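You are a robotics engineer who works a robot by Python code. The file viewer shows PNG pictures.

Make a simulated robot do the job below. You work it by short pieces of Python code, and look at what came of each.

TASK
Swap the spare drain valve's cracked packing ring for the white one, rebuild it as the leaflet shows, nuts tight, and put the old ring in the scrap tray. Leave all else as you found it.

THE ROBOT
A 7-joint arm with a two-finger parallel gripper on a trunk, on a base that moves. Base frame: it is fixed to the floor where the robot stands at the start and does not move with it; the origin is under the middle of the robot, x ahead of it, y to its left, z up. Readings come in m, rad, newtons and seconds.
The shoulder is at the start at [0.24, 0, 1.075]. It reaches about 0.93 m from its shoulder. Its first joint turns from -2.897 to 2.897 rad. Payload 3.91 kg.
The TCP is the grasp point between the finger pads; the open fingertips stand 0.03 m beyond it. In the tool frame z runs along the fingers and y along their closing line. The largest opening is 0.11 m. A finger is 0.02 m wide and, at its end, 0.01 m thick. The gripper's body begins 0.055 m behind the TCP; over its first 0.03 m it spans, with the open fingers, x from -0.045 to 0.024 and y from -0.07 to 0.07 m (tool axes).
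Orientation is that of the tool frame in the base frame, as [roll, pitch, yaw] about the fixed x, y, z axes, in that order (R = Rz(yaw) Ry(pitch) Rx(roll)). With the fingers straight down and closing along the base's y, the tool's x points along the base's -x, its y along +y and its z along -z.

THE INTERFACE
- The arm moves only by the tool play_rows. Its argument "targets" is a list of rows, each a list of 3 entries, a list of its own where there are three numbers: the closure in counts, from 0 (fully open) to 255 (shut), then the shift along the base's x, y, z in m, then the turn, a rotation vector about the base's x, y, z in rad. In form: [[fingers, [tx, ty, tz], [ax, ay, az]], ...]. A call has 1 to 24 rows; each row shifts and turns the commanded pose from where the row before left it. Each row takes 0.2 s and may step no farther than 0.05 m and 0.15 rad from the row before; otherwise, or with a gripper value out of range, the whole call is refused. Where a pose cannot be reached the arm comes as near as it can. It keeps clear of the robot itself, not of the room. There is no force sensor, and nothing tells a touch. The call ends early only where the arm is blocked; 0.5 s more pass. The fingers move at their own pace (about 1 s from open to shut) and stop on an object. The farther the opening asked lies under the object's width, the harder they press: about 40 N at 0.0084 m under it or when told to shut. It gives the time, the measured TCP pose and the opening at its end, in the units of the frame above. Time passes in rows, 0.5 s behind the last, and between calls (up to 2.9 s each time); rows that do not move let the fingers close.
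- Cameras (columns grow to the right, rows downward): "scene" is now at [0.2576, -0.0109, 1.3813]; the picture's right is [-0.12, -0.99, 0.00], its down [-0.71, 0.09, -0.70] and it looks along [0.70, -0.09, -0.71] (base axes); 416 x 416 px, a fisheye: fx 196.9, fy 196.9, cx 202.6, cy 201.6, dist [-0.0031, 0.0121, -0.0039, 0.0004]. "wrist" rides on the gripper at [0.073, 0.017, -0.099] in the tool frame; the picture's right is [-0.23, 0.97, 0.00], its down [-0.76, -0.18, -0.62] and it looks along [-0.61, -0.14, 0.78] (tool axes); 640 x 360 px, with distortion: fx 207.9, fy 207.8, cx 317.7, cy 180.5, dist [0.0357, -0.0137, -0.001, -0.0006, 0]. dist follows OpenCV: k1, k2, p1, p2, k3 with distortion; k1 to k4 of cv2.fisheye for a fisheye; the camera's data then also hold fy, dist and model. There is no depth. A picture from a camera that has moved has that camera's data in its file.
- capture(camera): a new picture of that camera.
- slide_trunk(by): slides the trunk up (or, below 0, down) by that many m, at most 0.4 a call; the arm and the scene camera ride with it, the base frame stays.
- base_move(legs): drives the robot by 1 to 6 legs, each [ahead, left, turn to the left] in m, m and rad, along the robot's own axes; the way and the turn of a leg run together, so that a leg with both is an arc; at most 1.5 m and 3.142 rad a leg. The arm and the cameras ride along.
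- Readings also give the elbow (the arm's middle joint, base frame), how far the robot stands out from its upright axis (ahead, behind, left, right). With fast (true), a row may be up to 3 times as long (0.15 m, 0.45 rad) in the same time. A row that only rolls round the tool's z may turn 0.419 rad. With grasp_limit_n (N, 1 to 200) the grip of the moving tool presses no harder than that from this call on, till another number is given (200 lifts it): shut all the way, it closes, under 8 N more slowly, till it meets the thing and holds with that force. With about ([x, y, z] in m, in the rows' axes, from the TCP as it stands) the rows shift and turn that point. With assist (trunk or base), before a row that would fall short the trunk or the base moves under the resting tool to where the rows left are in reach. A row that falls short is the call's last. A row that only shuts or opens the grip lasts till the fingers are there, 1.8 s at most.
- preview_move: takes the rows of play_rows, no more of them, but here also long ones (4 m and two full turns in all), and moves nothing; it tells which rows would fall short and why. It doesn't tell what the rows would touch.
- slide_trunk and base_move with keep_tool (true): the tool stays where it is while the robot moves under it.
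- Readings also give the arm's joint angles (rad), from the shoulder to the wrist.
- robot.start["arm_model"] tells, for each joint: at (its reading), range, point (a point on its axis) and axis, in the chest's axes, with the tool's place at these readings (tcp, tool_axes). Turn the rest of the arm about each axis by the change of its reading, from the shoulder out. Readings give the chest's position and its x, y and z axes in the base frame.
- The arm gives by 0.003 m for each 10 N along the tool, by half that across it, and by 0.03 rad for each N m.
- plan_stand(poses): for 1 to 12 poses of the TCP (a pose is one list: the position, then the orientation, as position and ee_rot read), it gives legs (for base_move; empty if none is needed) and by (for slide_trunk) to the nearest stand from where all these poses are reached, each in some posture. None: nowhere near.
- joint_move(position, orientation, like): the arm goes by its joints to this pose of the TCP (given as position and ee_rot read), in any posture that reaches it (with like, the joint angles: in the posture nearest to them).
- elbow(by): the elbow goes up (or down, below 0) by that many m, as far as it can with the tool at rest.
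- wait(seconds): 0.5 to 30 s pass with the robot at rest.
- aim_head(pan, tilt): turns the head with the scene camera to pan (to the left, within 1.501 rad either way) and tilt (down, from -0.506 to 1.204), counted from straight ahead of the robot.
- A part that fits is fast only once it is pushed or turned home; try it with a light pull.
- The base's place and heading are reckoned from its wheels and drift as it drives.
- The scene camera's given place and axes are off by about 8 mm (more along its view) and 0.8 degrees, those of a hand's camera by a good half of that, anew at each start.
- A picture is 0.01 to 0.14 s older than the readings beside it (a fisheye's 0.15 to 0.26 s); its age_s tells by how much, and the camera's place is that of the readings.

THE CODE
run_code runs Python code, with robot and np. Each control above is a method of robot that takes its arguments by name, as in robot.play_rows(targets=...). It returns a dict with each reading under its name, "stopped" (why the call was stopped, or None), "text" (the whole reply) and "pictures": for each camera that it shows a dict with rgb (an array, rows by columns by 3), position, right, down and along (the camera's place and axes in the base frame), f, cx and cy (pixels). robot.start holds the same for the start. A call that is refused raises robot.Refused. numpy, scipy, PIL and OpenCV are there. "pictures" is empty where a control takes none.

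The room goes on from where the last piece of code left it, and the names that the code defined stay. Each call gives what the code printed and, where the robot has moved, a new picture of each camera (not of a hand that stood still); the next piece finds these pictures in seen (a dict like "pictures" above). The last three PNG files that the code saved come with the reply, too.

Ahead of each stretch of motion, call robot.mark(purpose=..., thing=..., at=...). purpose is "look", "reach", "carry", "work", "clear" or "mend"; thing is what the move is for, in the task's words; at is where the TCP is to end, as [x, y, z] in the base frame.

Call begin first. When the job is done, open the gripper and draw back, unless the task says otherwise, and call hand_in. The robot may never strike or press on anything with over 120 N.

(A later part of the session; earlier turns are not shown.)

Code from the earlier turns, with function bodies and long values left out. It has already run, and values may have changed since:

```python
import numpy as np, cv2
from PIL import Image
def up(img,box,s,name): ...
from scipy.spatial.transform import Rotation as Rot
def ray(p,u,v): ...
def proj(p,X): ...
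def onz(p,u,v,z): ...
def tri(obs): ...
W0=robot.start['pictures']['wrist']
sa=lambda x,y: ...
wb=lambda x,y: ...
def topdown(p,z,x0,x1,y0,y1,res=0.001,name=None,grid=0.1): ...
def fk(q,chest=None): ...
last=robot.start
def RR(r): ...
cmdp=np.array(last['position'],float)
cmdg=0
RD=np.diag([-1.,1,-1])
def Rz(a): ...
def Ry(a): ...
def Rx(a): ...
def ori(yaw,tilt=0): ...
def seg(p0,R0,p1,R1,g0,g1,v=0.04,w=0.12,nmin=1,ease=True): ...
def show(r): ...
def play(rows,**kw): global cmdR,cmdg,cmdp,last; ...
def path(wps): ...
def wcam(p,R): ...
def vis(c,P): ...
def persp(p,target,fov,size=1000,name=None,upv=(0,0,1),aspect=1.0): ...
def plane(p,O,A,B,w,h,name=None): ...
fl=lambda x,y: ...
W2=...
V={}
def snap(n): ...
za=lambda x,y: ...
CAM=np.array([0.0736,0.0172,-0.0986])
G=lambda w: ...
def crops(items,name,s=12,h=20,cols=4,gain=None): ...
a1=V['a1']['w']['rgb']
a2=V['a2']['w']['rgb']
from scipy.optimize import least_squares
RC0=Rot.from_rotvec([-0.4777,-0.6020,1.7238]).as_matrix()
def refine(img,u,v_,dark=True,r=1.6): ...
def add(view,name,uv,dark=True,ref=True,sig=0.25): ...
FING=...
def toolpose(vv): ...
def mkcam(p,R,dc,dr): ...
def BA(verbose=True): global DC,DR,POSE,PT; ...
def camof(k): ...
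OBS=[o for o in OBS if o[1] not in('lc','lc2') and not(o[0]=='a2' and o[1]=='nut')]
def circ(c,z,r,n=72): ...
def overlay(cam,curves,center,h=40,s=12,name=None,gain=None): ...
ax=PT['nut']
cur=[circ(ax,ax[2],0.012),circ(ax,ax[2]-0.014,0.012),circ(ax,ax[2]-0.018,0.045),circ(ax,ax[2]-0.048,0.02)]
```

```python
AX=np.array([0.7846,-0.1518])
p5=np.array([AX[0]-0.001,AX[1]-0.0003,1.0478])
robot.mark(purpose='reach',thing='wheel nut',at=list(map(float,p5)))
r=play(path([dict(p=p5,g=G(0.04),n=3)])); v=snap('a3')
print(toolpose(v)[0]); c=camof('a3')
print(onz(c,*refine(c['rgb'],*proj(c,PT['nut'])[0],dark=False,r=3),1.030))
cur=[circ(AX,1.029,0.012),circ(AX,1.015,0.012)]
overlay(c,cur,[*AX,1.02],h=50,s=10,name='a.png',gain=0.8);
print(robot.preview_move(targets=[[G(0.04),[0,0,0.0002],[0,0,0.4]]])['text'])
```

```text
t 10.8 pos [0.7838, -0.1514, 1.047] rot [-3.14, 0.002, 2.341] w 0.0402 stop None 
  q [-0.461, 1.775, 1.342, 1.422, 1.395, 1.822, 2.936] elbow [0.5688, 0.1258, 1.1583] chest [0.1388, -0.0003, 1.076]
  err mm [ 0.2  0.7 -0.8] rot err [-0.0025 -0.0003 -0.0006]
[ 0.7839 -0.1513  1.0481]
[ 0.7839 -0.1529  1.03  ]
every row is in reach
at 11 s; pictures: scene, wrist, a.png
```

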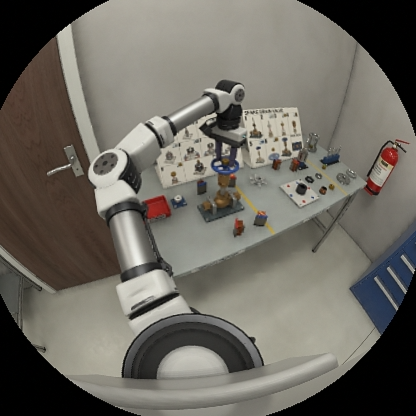

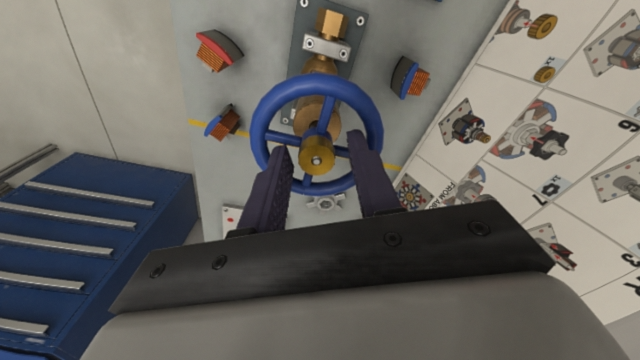

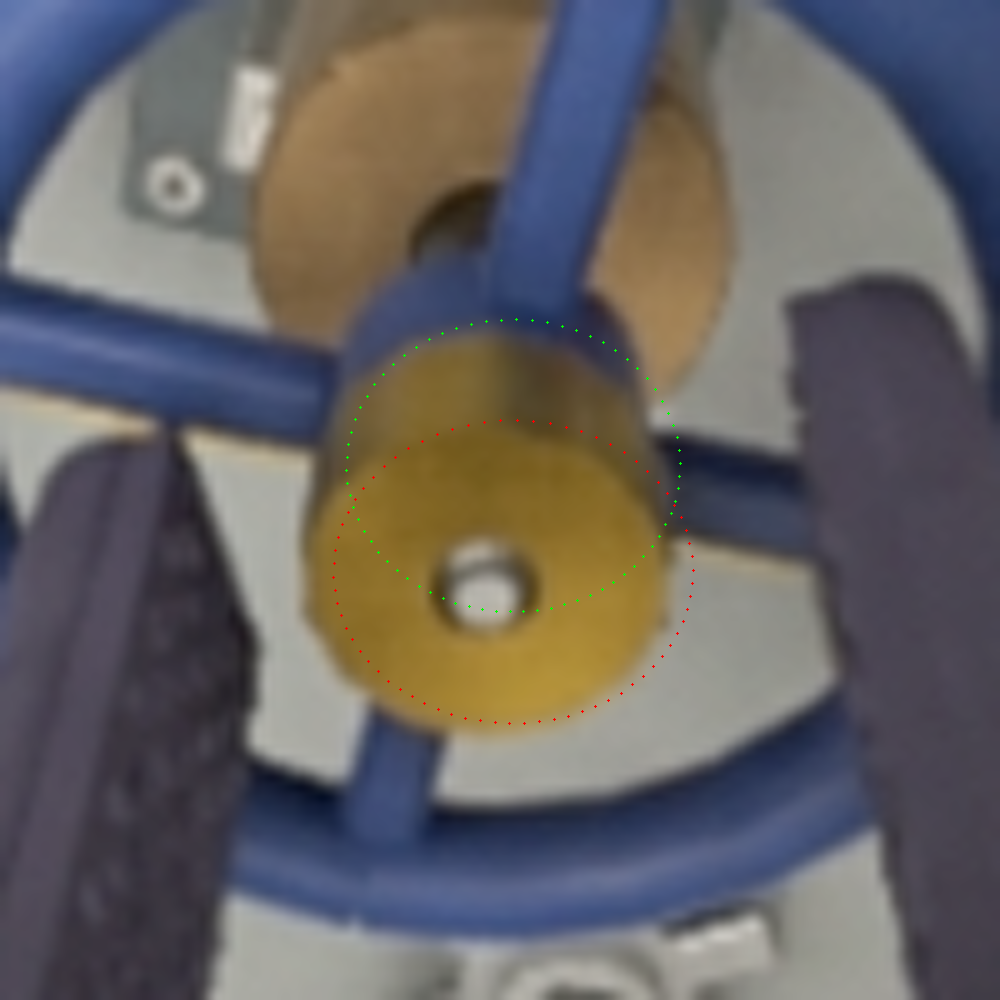

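```python
from scipy.ndimage import map_coordinates, gaussian_filter
def fitcirc(cam,c0,z0,r0,free='xy',arc=None,sr=2.0,n=90,it=3,minedge=3,chan=None,sign=0):
    # horizontal circle in the camera's frame of reference; arc: list of (a0,a1) in degrees about z from +x
    img=gaussian_filter(cam['rgb'].astype(float),(0.4,0.4,0))
    if chan is not None: img=(img@np.array(chan,float))[...,None]
    a=np.linspace(0,2*np.pi,n,endpoint=False)
    if arc is not None:
        k=np.zeros(n,bool)
        for a0,a1 in arc: k|=((np.degrees(a)-a0)%360)<=((a1-a0)%360)
        a=a[k]
    par=np.array([c0[0],c0[1],z0,r0],float); idx=['xyzr'.index(ch) for ch in free]
    def pts(q,a,dr=0): return np.c_[q[0]+(q[3]+dr)*np.cos(a),q[1]+(q[3]+dr)*np.sin(a),np.full(len(a),q[2])]
    for k in range(it):
        uv=proj(cam,pts(par,a)); t=proj(cam,pts(par,a+0.01))-uv; t/=np.linalg.norm(t,axis=1)[:,None]; nn=np.c_[t[:,1],-t[:,0]]
        nn*=np.sign(((proj(cam,pts(par,a,1e-4))-uv)*nn).sum(1))[:,None]
        s_=sr if k==0 else min(sr,1.5)
        ss=np.arange(-s_-0.5,s_+0.51,0.1); Q=uv[:,None]+ss[None,:,None]*nn[:,None]
        I=np.stack([map_coordinates(img[...,ch],[Q[...,1],Q[...,0]],order=3,mode='nearest') for ch in range(img.shape[2])],-1)
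        D=I[:,10:]-I[:,:-10]; g=np.linalg.norm(D,axis=2) if not sign else sign*D[...,0]
        j=g.argmax(1); off=ss[5:-5][j]; gm=g.max(1); ok=(gm>minedge)&(j>0)&(j<g.shape[1]-1)
        E=uv+off[:,None]*nn
        def res(x):
            q=par.copy();q[idx]=x
            return (((proj(cam,pts(q,a))-E)*nn).sum(1))[ok]
        s=least_squares(res,par[idx],x_scale=0.001,loss='cauchy',f_scale=0.25); par[idx]=s.x
    return par,float(np.median(abs(s.fun))),int(ok.sum())
def tcam(k):
    # camera in a frame at the TCP with z up: x = -tool x, y = tool y, z = -tool z
    c=mkcam(np.zeros(3),RD,DC,DR); c['rgb']=V[k]['w']['rgb']; return c
for k in ('a1','a2'):
    print(k,fitcirc(camof(k),AX,1.029,0.012,'xyr'))
c=tcam('a3'); x0=onz(c,315.6,160.5,-0.019)
f=fitcirc(c,x0,-0.019,0.012,'xyr'); print(f); print(fitcirc(c,x0,-0.019,0.012,'xyz'))
overlay(c,[circ(f[0],f[0][2],f[0][3]),circ(f[0],f[0][2]-0.014,f[0][3]),circ([0,0],f[0][2],0.0005)],f[0][:3],h=30,s=16,name='a.png',gain=0.8);
```

```text
a1 (array([ 0.7843, -0.152 ,  1.029 ,  0.012 ]), 0.10223979347024395, 89)
a2 (array([ 0.7846, -0.152 ,  1.029 ,  0.0121]), 0.1044549559929459, 89)
(array([ 0.001 , -0.0019, -0.019 ,  0.0122]), 0.19192227604153334, 86)
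(array([-0.0001, -0.0016, -0.0171,  0.012 ]), 0.19192227695825448, 86)
at 11 s; pictures: a.png
```

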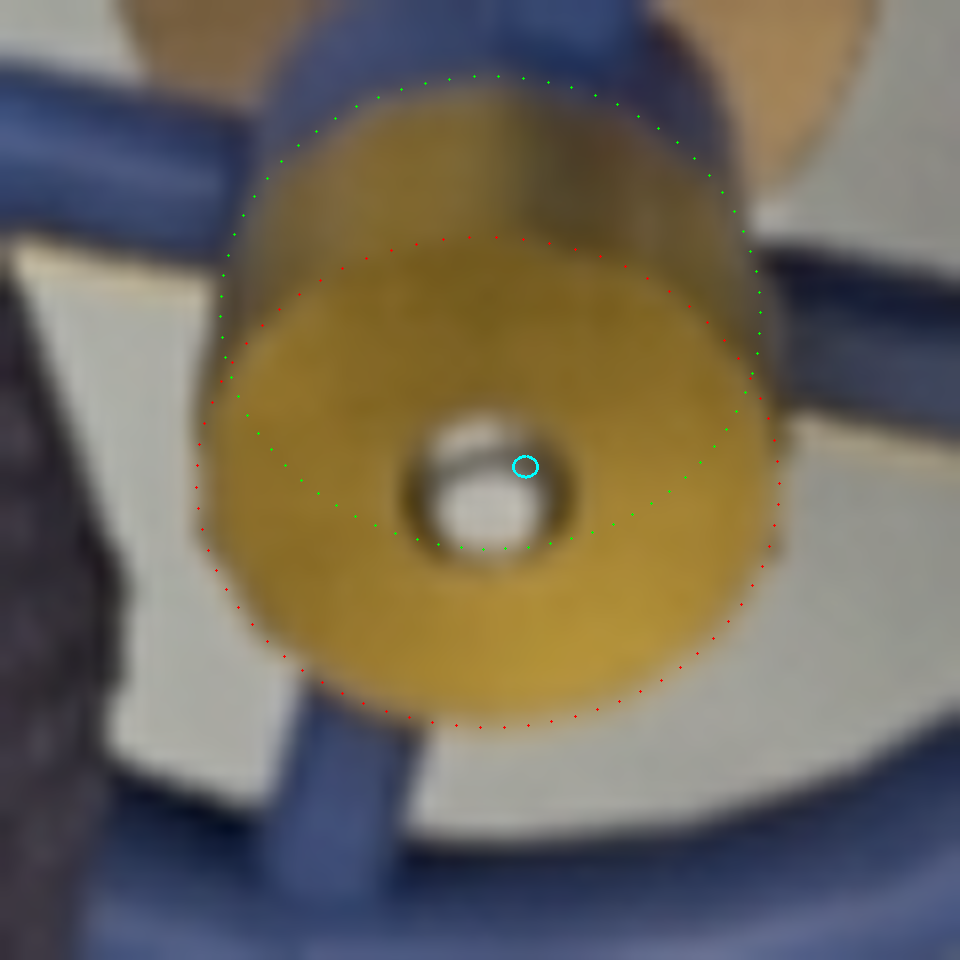

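```python
def yawof(R): 
    M=R@RD.T; return np.arctan2(M[1,0],M[0,0])
def turn(da,dz=0,g=None,step=0.38,dxy=(0,0)):
    g=cmdg if g is None else g
    n=int(np.ceil(abs(da)/step)); w=np.array([0.5]+[1]*(n-1)+[0.5]) if n>1 else np.ones(1); w=w/w.sum()
    return [[g,[float(dxy[0]*k),float(dxy[1]*k),float(dz*k)],[0,0,float(da*k)]] for k in w]
d=Rz(-0.8)@np.array([0.0004,-0.0016,0])
robot.mark(purpose='work',thing='wheel nut',at=list(map(float,cmdp+d)))
r=play([[G(0.033),list(map(float,d)),[0,0,0]],[255,[0,0,0],[0,0,0]]]); v=snap('a4')
c=tcam('a4'); print(toolpose(v)[0],fitcirc(c,(0,0),-0.018,0.012,'xy',sr=3))
rows=turn(np.pi/2,0.0005,step=0.25); print(robot.preview_move(targets=rows)['text'])
r=play(rows); v=snap('a5')
c=tcam('a5'); print(toolpose(v)[0],fitcirc(c,(0,0),-0.018,0.012,'xy',sr=3))
Image.fromarray(np.hstack([overlay(tcam(k),[circ((0,0),-0.018,0.012)],[0,0,-0.02],h=36,s=12,gain=0.8) for k in('a4','a5')])).save('a.png')
```

```text
t 11.7 pos [0.7833, -0.1524, 1.0473] rot [-3.14, 0.002, 2.343] w 0.0235 stop None 
  q [-0.457, 1.775, 1.342, 1.424, 1.396, 1.82, 2.929] elbow [0.5712, 0.1242, 1.1573] chest [0.139, -0.0002, 1.076]
  err mm [ 0.5691  1.1017 -0.5   ] rot err [-0.0025 -0.0003  0.0014]
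[ 0.7835 -0.1518  1.0468] (array([ 0.    , -0.0004, -0.018 ,  0.012 ]), 0.19247033976834024, 87)
every row is in reach
t 13.7 pos [0.7834, -0.1518, 1.0468] rot [3.14, 0.002, -2.375] w 0.0238 stop None 
  q [-0.478, 1.894, 1.475, 1.426, 1.265, 1.71, 1.391] elbow [0.5588, 0.1267, 1.1928] chest [0.1402, 0.0005, 1.0757]
  err mm [ 0.6691  1.7017 -1.5   ] rot err [ 0.0025 -0.0003 -0.0042]
[ 0.7834 -0.1516  1.047 ] (array([ 0.0002, -0.0003, -0.018 ,  0.012 ]), 0.2077765671129412, 85)
at 14 s; pictures: scene, wrist, a.png
```

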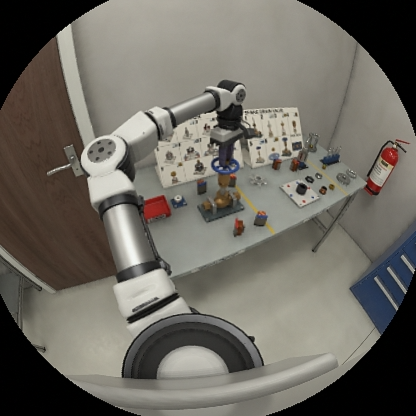

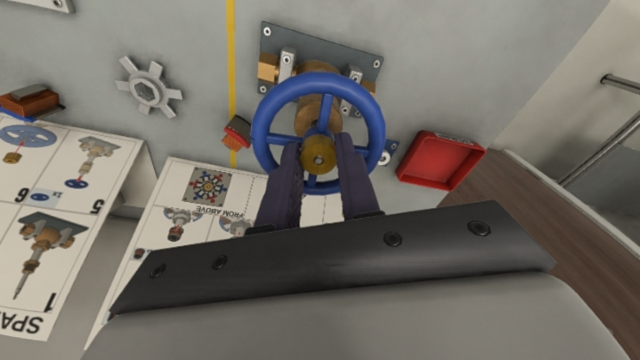

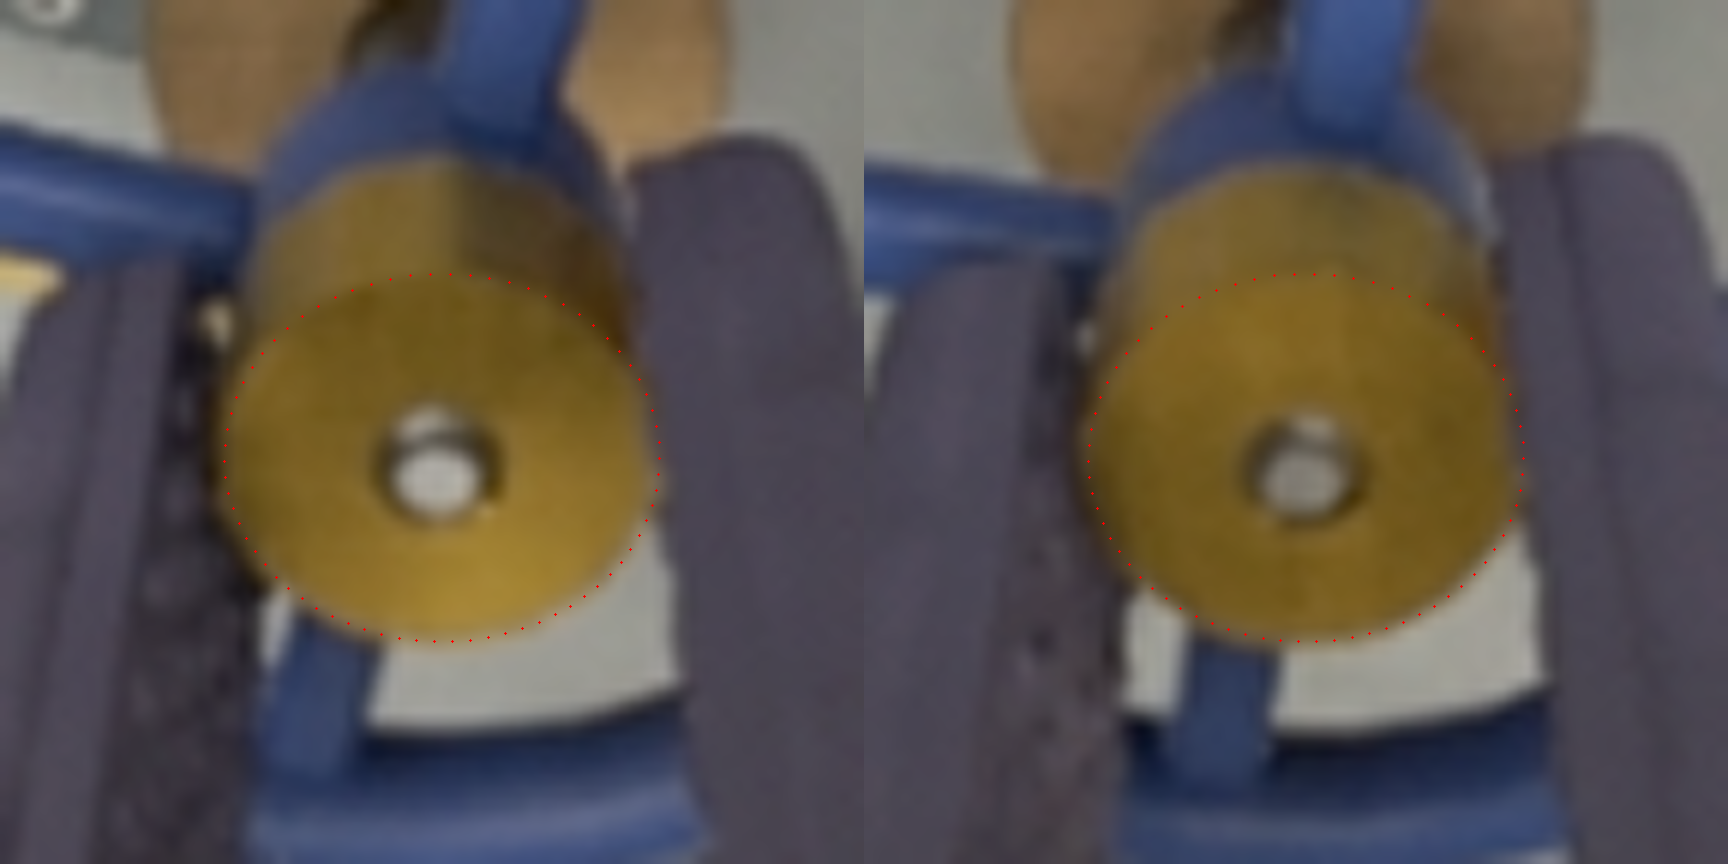

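```python
r=play(turn(np.pi*0.75,0.0012,dxy=(0.0003,0.0006))); v=snap('a6')
c=tcam('a6'); print(toolpose(v)[0],fitcirc(c,(0,0),-0.018,0.012,'xy',sr=3))
Image.fromarray(np.hstack([overlay(tcam(k),[circ((0,0),-0.018,0.012)],[0,0,-0.02],h=36,s=12,gain=0.8) for k in('a5','a6')])).save('a.png')
```

```text
t 15.7 pos [0.783, -0.1515, 1.0473] rot [-3.141, -0.001, -0.014] w 0.0237 stop None 
  q [-0.483, 1.99, 1.583, 1.426, 1.155, 1.62, -0.937] elbow [0.5482, 0.1203, 1.2233] chest [0.14, 0.0004, 1.0755]
  err mm [-0.0309  1.4017 -2.2   ] rot err [ 0.0006 -0.001   0.0006]
[ 0.7829 -0.1515  1.0477] (array([ 0.0005, -0.0003, -0.018 ,  0.012 ]), 0.1828017475527111, 90)
at 16 s; pictures: scene, wrist, a.png
```

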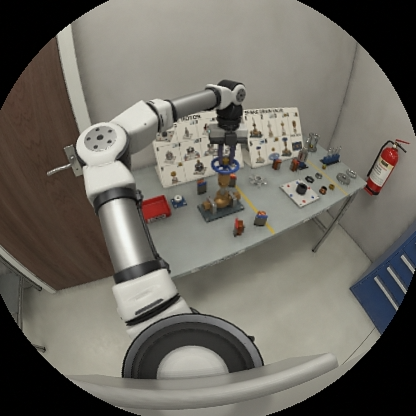

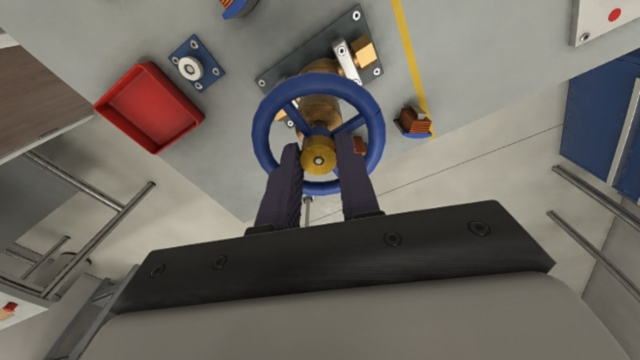

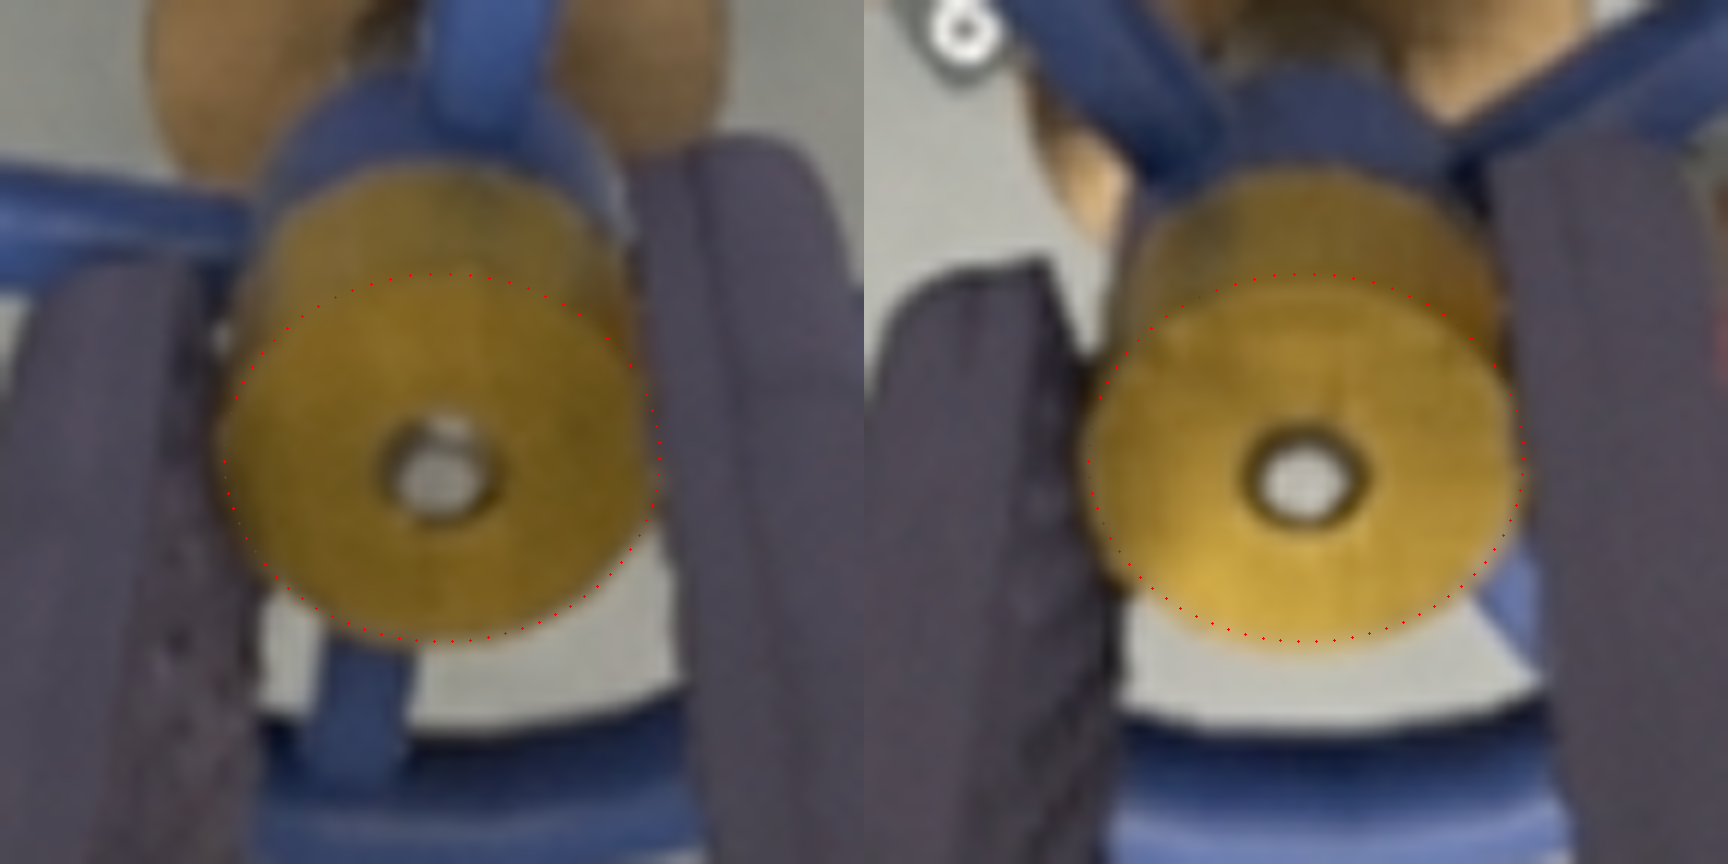

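```python
print(last['text'].split('joints allow')[1][:50])
r=play(turn(1.95,0.0008)); v=snap('a7')
c=tcam('a7'); print(toolpose(v)[0],fitcirc(c,(0,0),-0.018,0.012,'xy',sr=3))
Image.fromarray(np.hstack([overlay(tcam(k),[circ((0,0),-0.018,0.012)],[0,0,-0.02],h=36,s=12,gain=0.8) for k in('a6','a7')])).save('a.png')
```

```text
a turn about the tool's z of: [4.014, -2.094]
tru
t 17.5 pos [0.7834, -0.1518, 1.0476] rot [-3.141, -0.002, 1.936] w 0.0237 stop None 
  q [-0.48, 2.007, 1.607, 1.422, 1.133, 1.604, -2.878] elbow [0.5485, 0.1209, 1.2282] chest [0.1399, 0.0005, 1.0768]
  err mm [ 0.3691  1.1017 -2.7   ] rot err [0.0017 0.0013 0.0006]
[ 0.7831 -0.1519  1.0479] (array([ 0.0005, -0.0003, -0.018 ,  0.012 ]), 0.19516260073939734, 85)
at 18 s; pictures: scene, wrist, a.png
```

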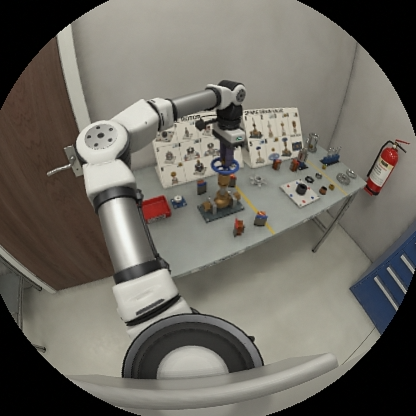

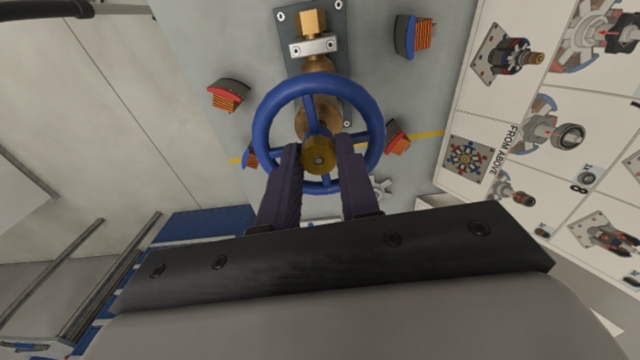

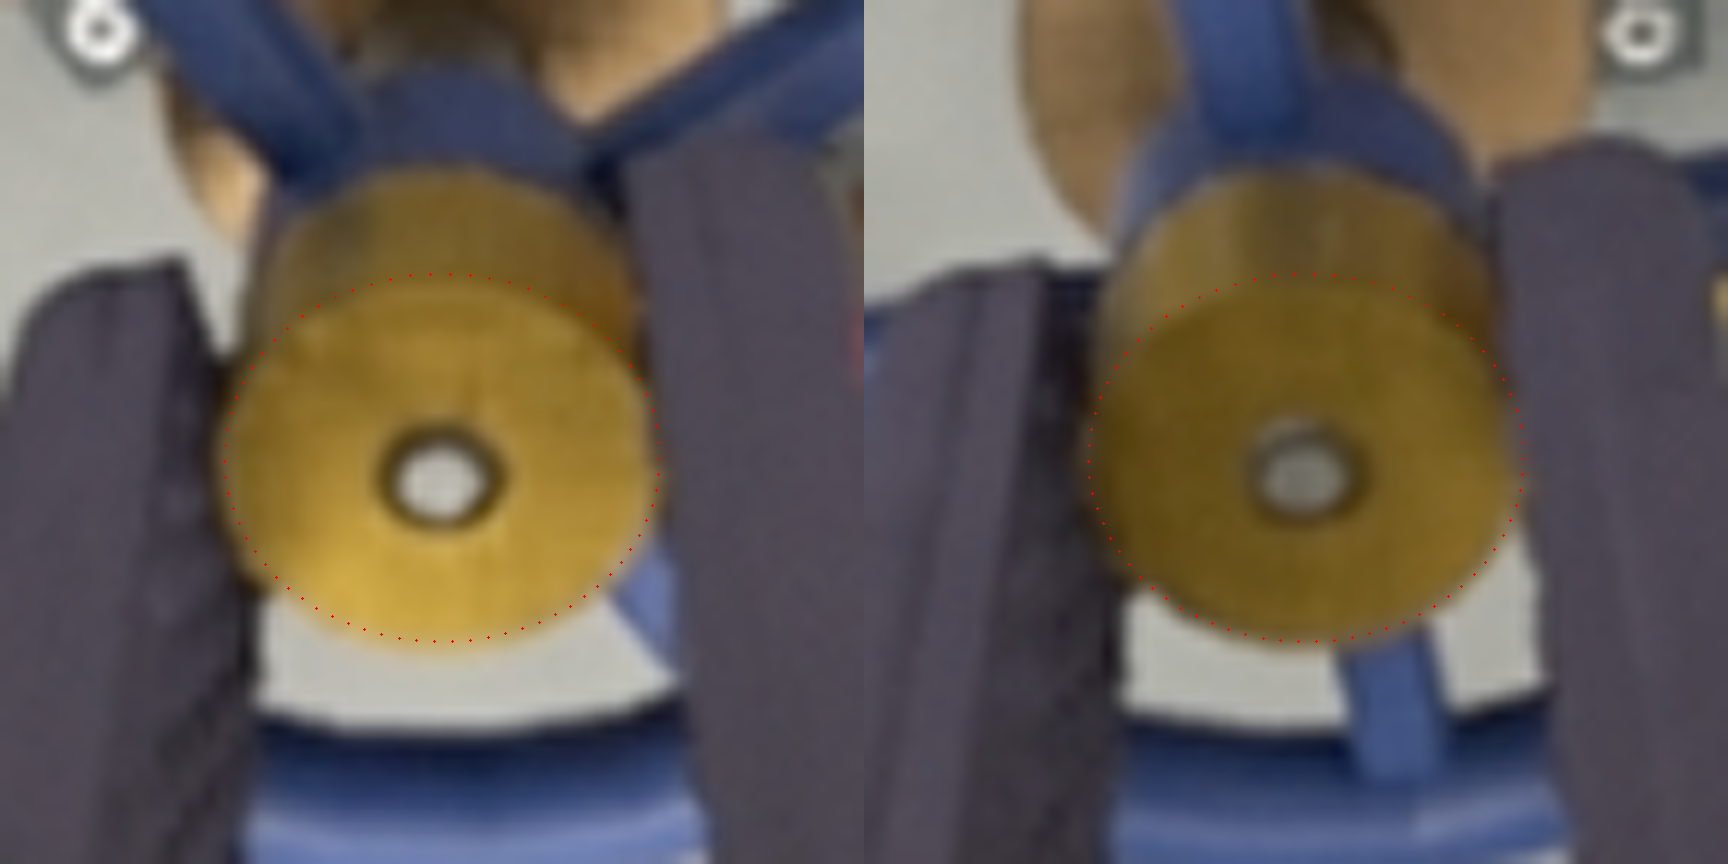

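```python
ce=np.r_[(PT['s2'][:2]+PT['s3'][:2])/2,0]
guess={k:PT[k] for k in('s1','s2','s3','c1','c2')}
guess['s4']=PT['s2']+PT['s3']-PT['s1']
guess['c3']=onz(camof('a1'),294.75,92.25,0.8575);guess['c4']=onz(camof('a1'),305.65,114.25,0.8575)
guess['b1']=onz(camof('a1'),400.35,95.35,0.805);guess['b2']=onz(camof('a1'),421.35,86.45,0.805);guess['b3']=onz(camof('a1'),403.75,113.35,0.805);guess['b4']=guess['b2']+guess['b3']-guess['b1']
def ringscore(img,u,v_,r):
    g=img.astype(float).mean(2); a=np.linspace(0,2*np.pi,12,endpoint=False)
    c=map_coordinates(g,[[v_],[u]],order=1)[0]; rg=map_coordinates(g,[v_+r*np.sin(a),u+r*np.cos(a)],order=1)
    return np.percentile(rg,15)-c
def autoobs(k,pts,thr=25,verbose=False):
    c=camof(k); out=[]
    for n,X in pts.items():
        o,uv=vis(c,X[None]); 
        if (X-c['position'])@c['along']<0.05 or not(4<uv[0,0]<635 and 2<uv[0,1]<300): continue
        u=refine(c['rgb'],*uv[0]); u=refine(c['rgb'],*u)
        rr=0.003*208/np.linalg.norm(X-c['position'])
        sc=ringscore(c['rgb'],*u,rr)
        if verbose: print(k,n,np.round(uv[0],1),np.round(u,2),round(sc))
        if sc>thr and np.hypot(*(np.array(u)-uv[0]))<3: out.append((k,n,u[0],u[1],0.25))
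    return out
new=[]
for k in ('a3','a4','a5','a6','a7'):
    o=autoobs(k,guess); print(k,[x[1] for x in o]); new+=o
OBS=[o for o in OBS if o[0] in('a1','a2')]+new
BA()
```

```text
a3 ['s2', 's3', 'c1', 'c2']
a4 ['s2', 's3', 'c1', 'c2']
a5 ['s1', 's2', 's3', 'c1', 'c2', 's4', 'c3']
a6 ['s1', 's2', 's3', 's4', 'c4', 'b1', 'b2', 'b3', 'b4']
a7 ['s1', 's3', 'c1', 'c2', 's4']
cost 25.082080138246766 70
dc [-0.0001 -0.0007  0.    ] [0.0008 0.0004 0.0012] dr [ 0.0004 -0.0024 -0.0018] [0.0013 0.0028 0.0025] fg [ 0.0013 -0.0003  0.    ] [0.0004 0.0002 0.0007]
b1 [ 0.8252 -0.0051  0.8007] [0.0006 0.0015 0.0034]
b2 [0.8139 0.0314 0.8013] [0.0006 0.0018 0.0034]
b3 [0.8619 0.0054 0.8019] [0.0009 0.0017 0.0035]
c1 [ 0.7512 -0.116   0.8586] [0.0004 0.0004 0.0022]
c2 [ 0.7901 -0.1041  0.8587] [0.0003 0.0005 0.0023]
c3 [ 0.7771 -0.1996  0.8564] [0.0011 0.0006 0.0054]
c4 [ 0.8153 -0.1875  0.8591] [0.0004 0.0004 0.0025]
nut [ 0.7836 -0.1517  1.031 ] [0.0005 0.0004 0.0012]
ps [ 0.8737 -0.4673  0.8075] [0.0031 0.0061 0.0074]
rd1 [ 0.8741 -0.5033  0.8056] [0.0023 0.0049 0.0057]
s1 [ 0.7261 -0.0884  0.8073] [0.0006 0.0007 0.003 ]
s2 [ 0.7705 -0.2361  0.8079] [0.0003 0.0008 0.0031]
s3 [ 0.7961 -0.0675  0.8077] [0.0004 0.0009 0.0031]
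s4 [ 0.8407 -0.2152  0.8072] [0.0007 0.0007 0.0032]
a1 [ 0.753  -0.157   1.1242] [ 0.0001 -0.0003 -0.     -0.0005 -0.     -0.    ]
a2 [ 0.7842 -0.1506  1.0784] [-0.0011 -0.0001 -0.     -0.0002  0.0007  0.0004]
a3 [ 0.7841 -0.1507  1.048 ] [ 0.0001  0.0006 -0.0001  0.0005 -0.0002  0.0001]
a4 [ 0.7838 -0.1519  1.0468] [ 0.0002 -0.0001  0.      0.     -0.0002 -0.    ]
a5 [ 0.7835 -0.1513  1.0471] [ 0.0001  0.0003  0.0001  0.0005 -0.     -0.0004]
a6 [ 0.7829 -0.1517  1.0477] [ 0.     -0.0002  0.     -0.0003 -0.      0.    ]
a7 [ 0.7832 -0.152   1.048 ] [ 0.0001 -0.      0.0001 -0.0001 -0.0001 -0.    ]
at 18 s; pictures: none, as the robot has not moved
```

```python
AX=np.array([0.7834,-0.1517])
r=play([[255,[0,0,0.0025],[0,0,0]]]); v=snap('a8')
c=tcam('a8'); print(toolpose(v)[0],fitcirc(c,(0,0),-0.018,0.012,'xy',sr=3))
Image.fromarray(np.hstack([overlay(tcam(k),[circ((0,0),-0.018,0.012)],[0,0,-0.02],h=36,s=12,gain=0.8) for k in('a7','a8')])).save('a.png')
```

```text
t 17.9 pos [0.7834, -0.1518, 1.0476] rot [-3.139, -0.002, 1.936] w 0.0237 stop None 
  q [-0.482, 2.007, 1.606, 1.424, 1.133, 1.604, -2.88] elbow [0.5485, 0.1209, 1.2282] chest [0.1404, 0.0004, 1.0767]
  err mm [ 0.3691  1.1017 -5.2   ] rot err [0.0009 0.0031 0.0006]
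[ 0.7831 -0.1519  1.0479] (array([ 0.0005, -0.0003, -0.018 ,  0.012 ]), 0.20053902506153767, 87)
at 18 s; pictures: scene, wrist, a.png
```

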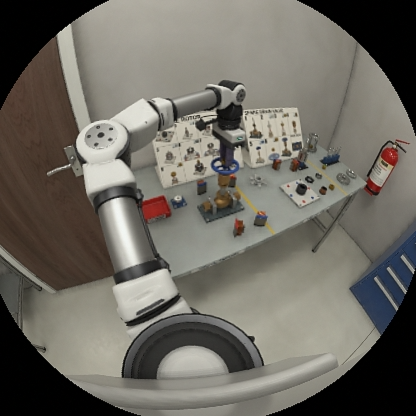

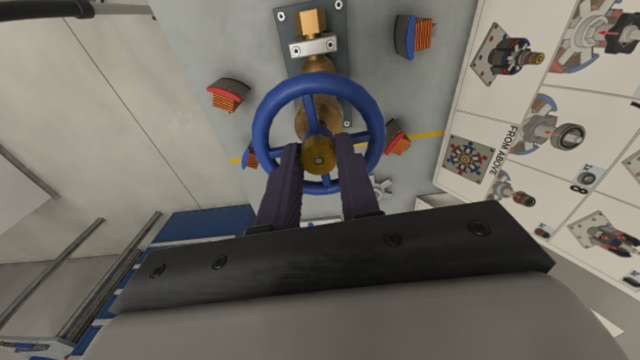

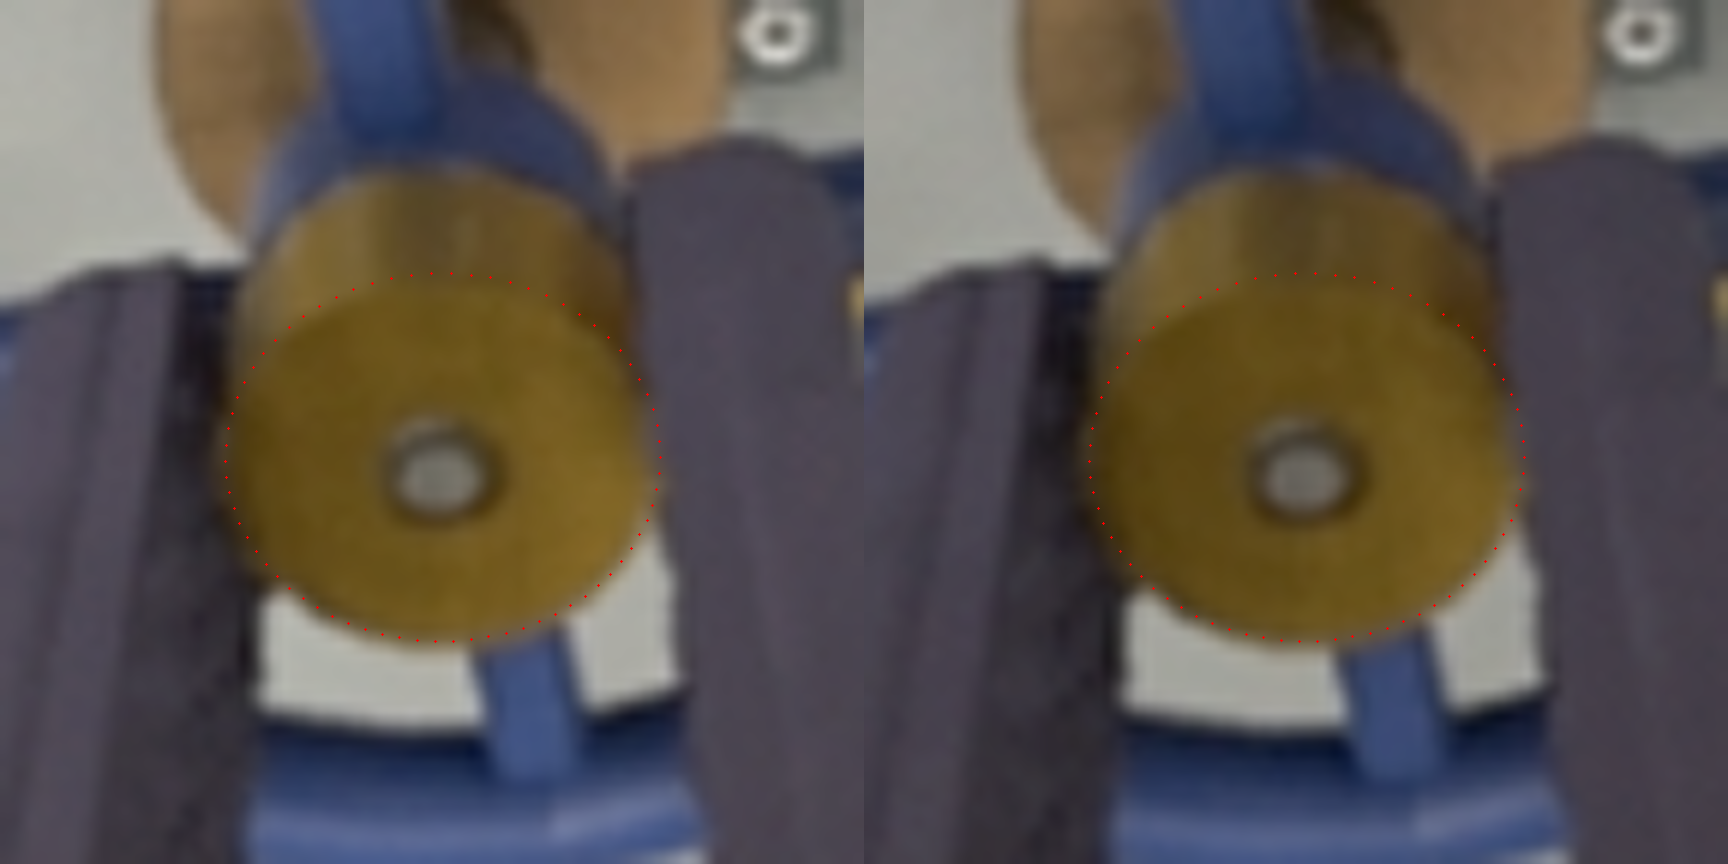

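```python
Z=[0,0,0]
def L(x): return [float(a) for a in x]
rows=[[255,L(np.array([0.7832,-0.1522,1.0485])-cmdp),Z],[G(0.034),Z,Z]]+turn(-5.85,g=G(0.034),step=0.41)
r=play(rows); v=snap('a9')
c=tcam('a9'); print(toolpose(v)[0],fitcirc(c,(0,0),-0.018,0.012,'xy',sr=3))
```

```text
t 22.4 pos [0.7833, -0.1521, 1.0476] rot [-3.141, -0.001, 2.364] w 0.0337 stop None 
  q [-0.463, 1.789, 1.358, 1.426, 1.377, 1.806, 2.908] elbow [0.5664, 0.1251, 1.1619] chest [0.1397, 0.0003, 1.0764]
  err mm [ 0.1  0.1 -0.9] rot err [ 0.0003  0.0011 -0.0046]
[ 0.7834 -0.1521  1.0483] (array([ 0.0008,  0.0002, -0.018 ,  0.012 ]), 0.25068626530840055, 88)
at 22 s; pictures: scene, wrist
```

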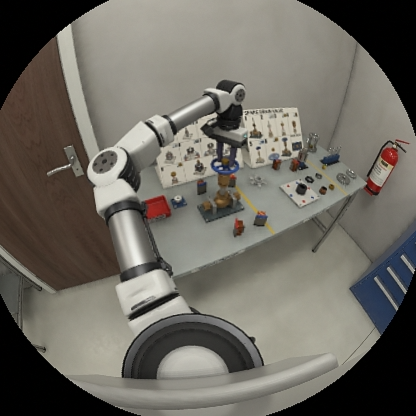

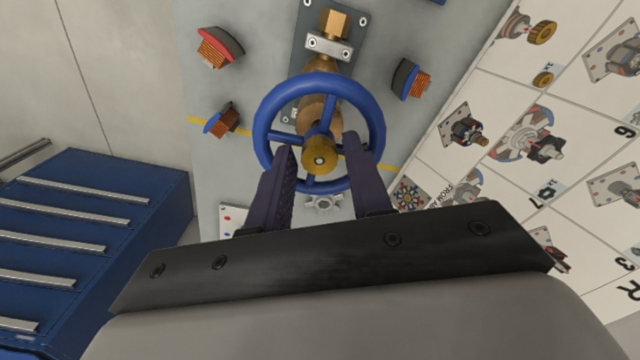

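```python
r=play([[255,Z,Z]]+turn(2.9,0.003,g=255)); v=snap('a10')
c=tcam('a10'); print(toolpose(v)[0],fitcirc(c,(0,0),-0.018,0.012,'xy',sr=3))
r=play(turn(2.95,0.0015,g=255)); v=snap('a11')
c=tcam('a11'); print(toolpose(v)[0],fitcirc(c,(0,0),-0.018,0.012,'xy',sr=3))
Image.fromarray(np.hstack([overlay(tcam(k),[circ((0,0),-0.018,0.012)],[0,0,-0.02],h=36,s=12,gain=0.8) for k in('a10','a11')])).save('a.png')
```

```text
t 25.2 pos [0.7833, -0.1517, 1.0473] rot [3.138, 0.009, -1.011] w 0.0235 stop None 
  q [-0.476, 1.965, 1.559, 1.417, 1.18, 1.649, 0.056] elbow [0.55, 0.1183, 1.2181] chest [0.1397, 0.0006, 1.0763]
  err mm [ 0.1  0.5 -4.2] rot err [0.0057 0.0078 0.0036]
[ 0.7835 -0.1512  1.0479] (array([ 0.0008, -0.0005, -0.018 ,  0.012 ]), 0.2092830582697383, 87)
t 27.4 pos [0.7839, -0.1512, 1.0482] rot [-3.135, 0.004, 1.932] w 0.0235 stop None 
  q [-0.483, 1.991, 1.58, 1.421, 1.148, 1.621, -2.878] elbow [0.5486, 0.1229, 1.2211] chest [0.1399, -0.0007, 1.0745]
  err mm [ 0.7  1.  -4.8] rot err [-0.0061  0.0047 -0.0034]
[ 0.7841 -0.1517  1.0488] (array([ 0.0007, -0.0004, -0.018 ,  0.012 ]), 0.18836534017179773, 84)
at 27 s; pictures: scene, wrist, a.png
```

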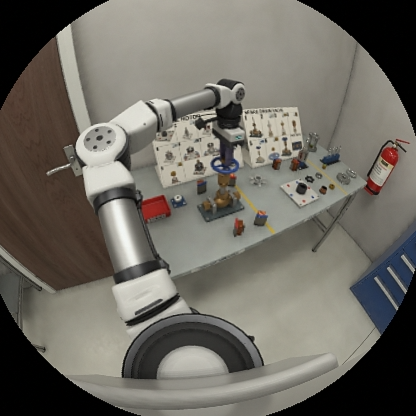

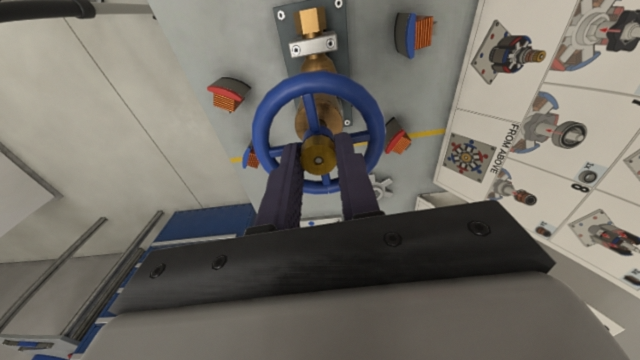

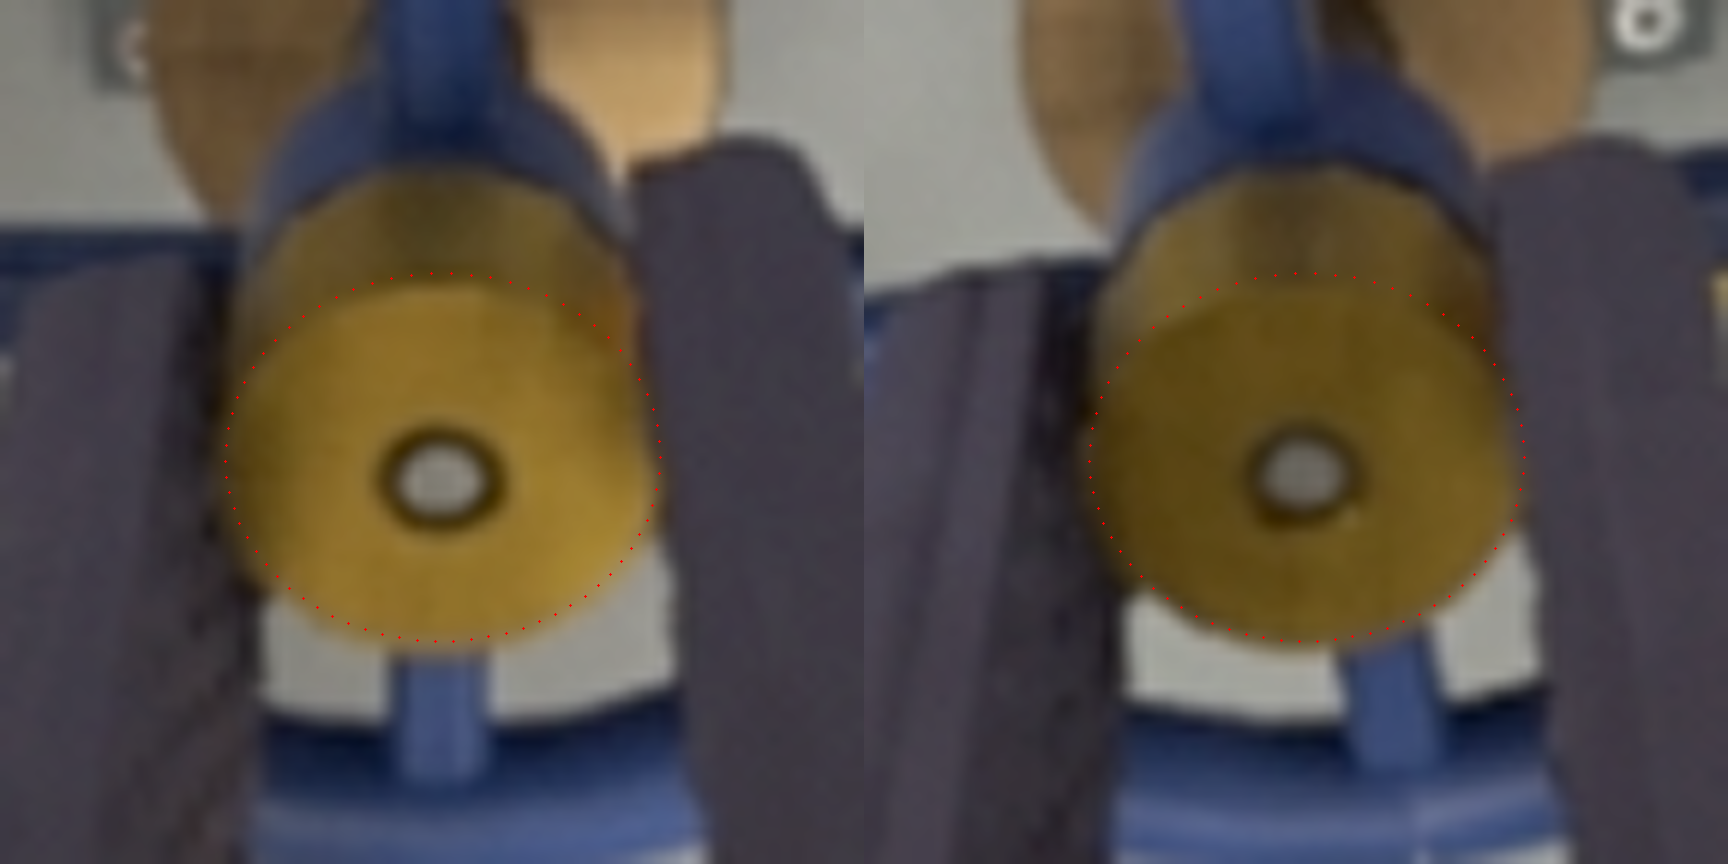

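```python
rows=[[255,L(np.array([0.7833,-0.1520,1.0493])-cmdp),Z],[G(0.034),Z,Z]]+turn(-5.85,g=G(0.034),step=0.41)
r=play(rows); v=snap('a12')
c=tcam('a12'); f=fitcirc(c,(0,0),-0.0172,0.012,'xy',sr=3); print(toolpose(v)[0],f)
if np.hypot(*f[0][:2])<0.0012:
    r=play([[255,Z,Z]]+turn(2.9,0.003,g=255)); v=snap('a13')
    c=tcam('a13'); print(toolpose(v)[0],fitcirc(c,(0,0),-0.0172,0.012,'xy',sr=3))
    Image.fromarray(np.hstack([overlay(tcam(k),[circ((0,0),-0.0172,0.012)],[0,0,-0.02],h=36,s=12,gain=0.8) for k in('a12','a13')])).save('a.png')
```

```text
t 31.9 pos [0.7831, -0.1529, 1.0494] rot [-3.141, -0.007, 2.364] w 0.0337 stop None 
  q [-0.452, 1.785, 1.34, 1.414, 1.388, 1.833, 2.908] elbow [0.5707, 0.1222, 1.1581] chest [0.1405, 0.0001, 1.0726]
  err mm [-0.2 -0.9  0.1] rot err [ 0.0045  0.0054 -0.0046]
[ 0.7831 -0.153   1.0492] (array([-0.0009,  0.001 , -0.0172,  0.012 ]), 0.19230251173830695, 87)
at 32 s; pictures: scene, wrist
```

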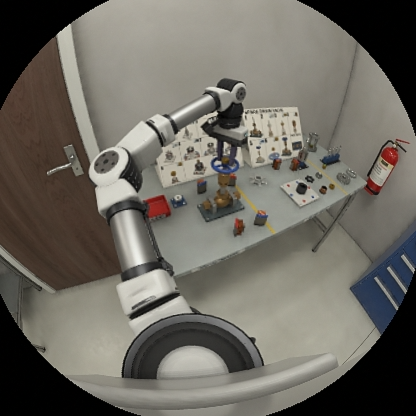

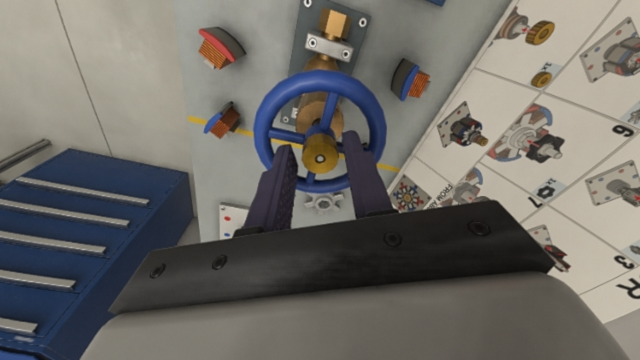

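```python
r=play([[G(0.03),[0,0.0008,0],Z],[255,Z,Z]]+turn(2.9,0.003,g=255)); v=snap('a13')
c=tcam('a13'); print(toolpose(v)[0],fitcirc(c,(0,0),-0.0172,0.012,'xy',sr=3))
Image.fromarray(np.hstack([overlay(tcam(k),[circ((0,0),-0.0172,0.012)],[0,0,-0.02],h=36,s=12,gain=0.8) for k in('a12','a13')])).save('a.png')
```

```text
t 34.7 pos [0.7833, -0.1511, 1.0501] rot [-3.14, -0.004, -1.017] w 0.0237 stop None 
  q [-0.487, 1.96, 1.539, 1.426, 1.19, 1.651, 0.056] elbow [0.5502, 0.1222, 1.2125] chest [0.1397, -0.0009, 1.0748]
  err mm [ 0.   0.1 -2.2] rot err [-0.0026 -0.0035 -0.0024]
[ 0.7832 -0.1512  1.0505] (array([-0.0006, -0.0002, -0.0172,  0.012 ]), 0.19743959865137245, 85)
at 35 s; pictures: scene, wrist, a.png
```

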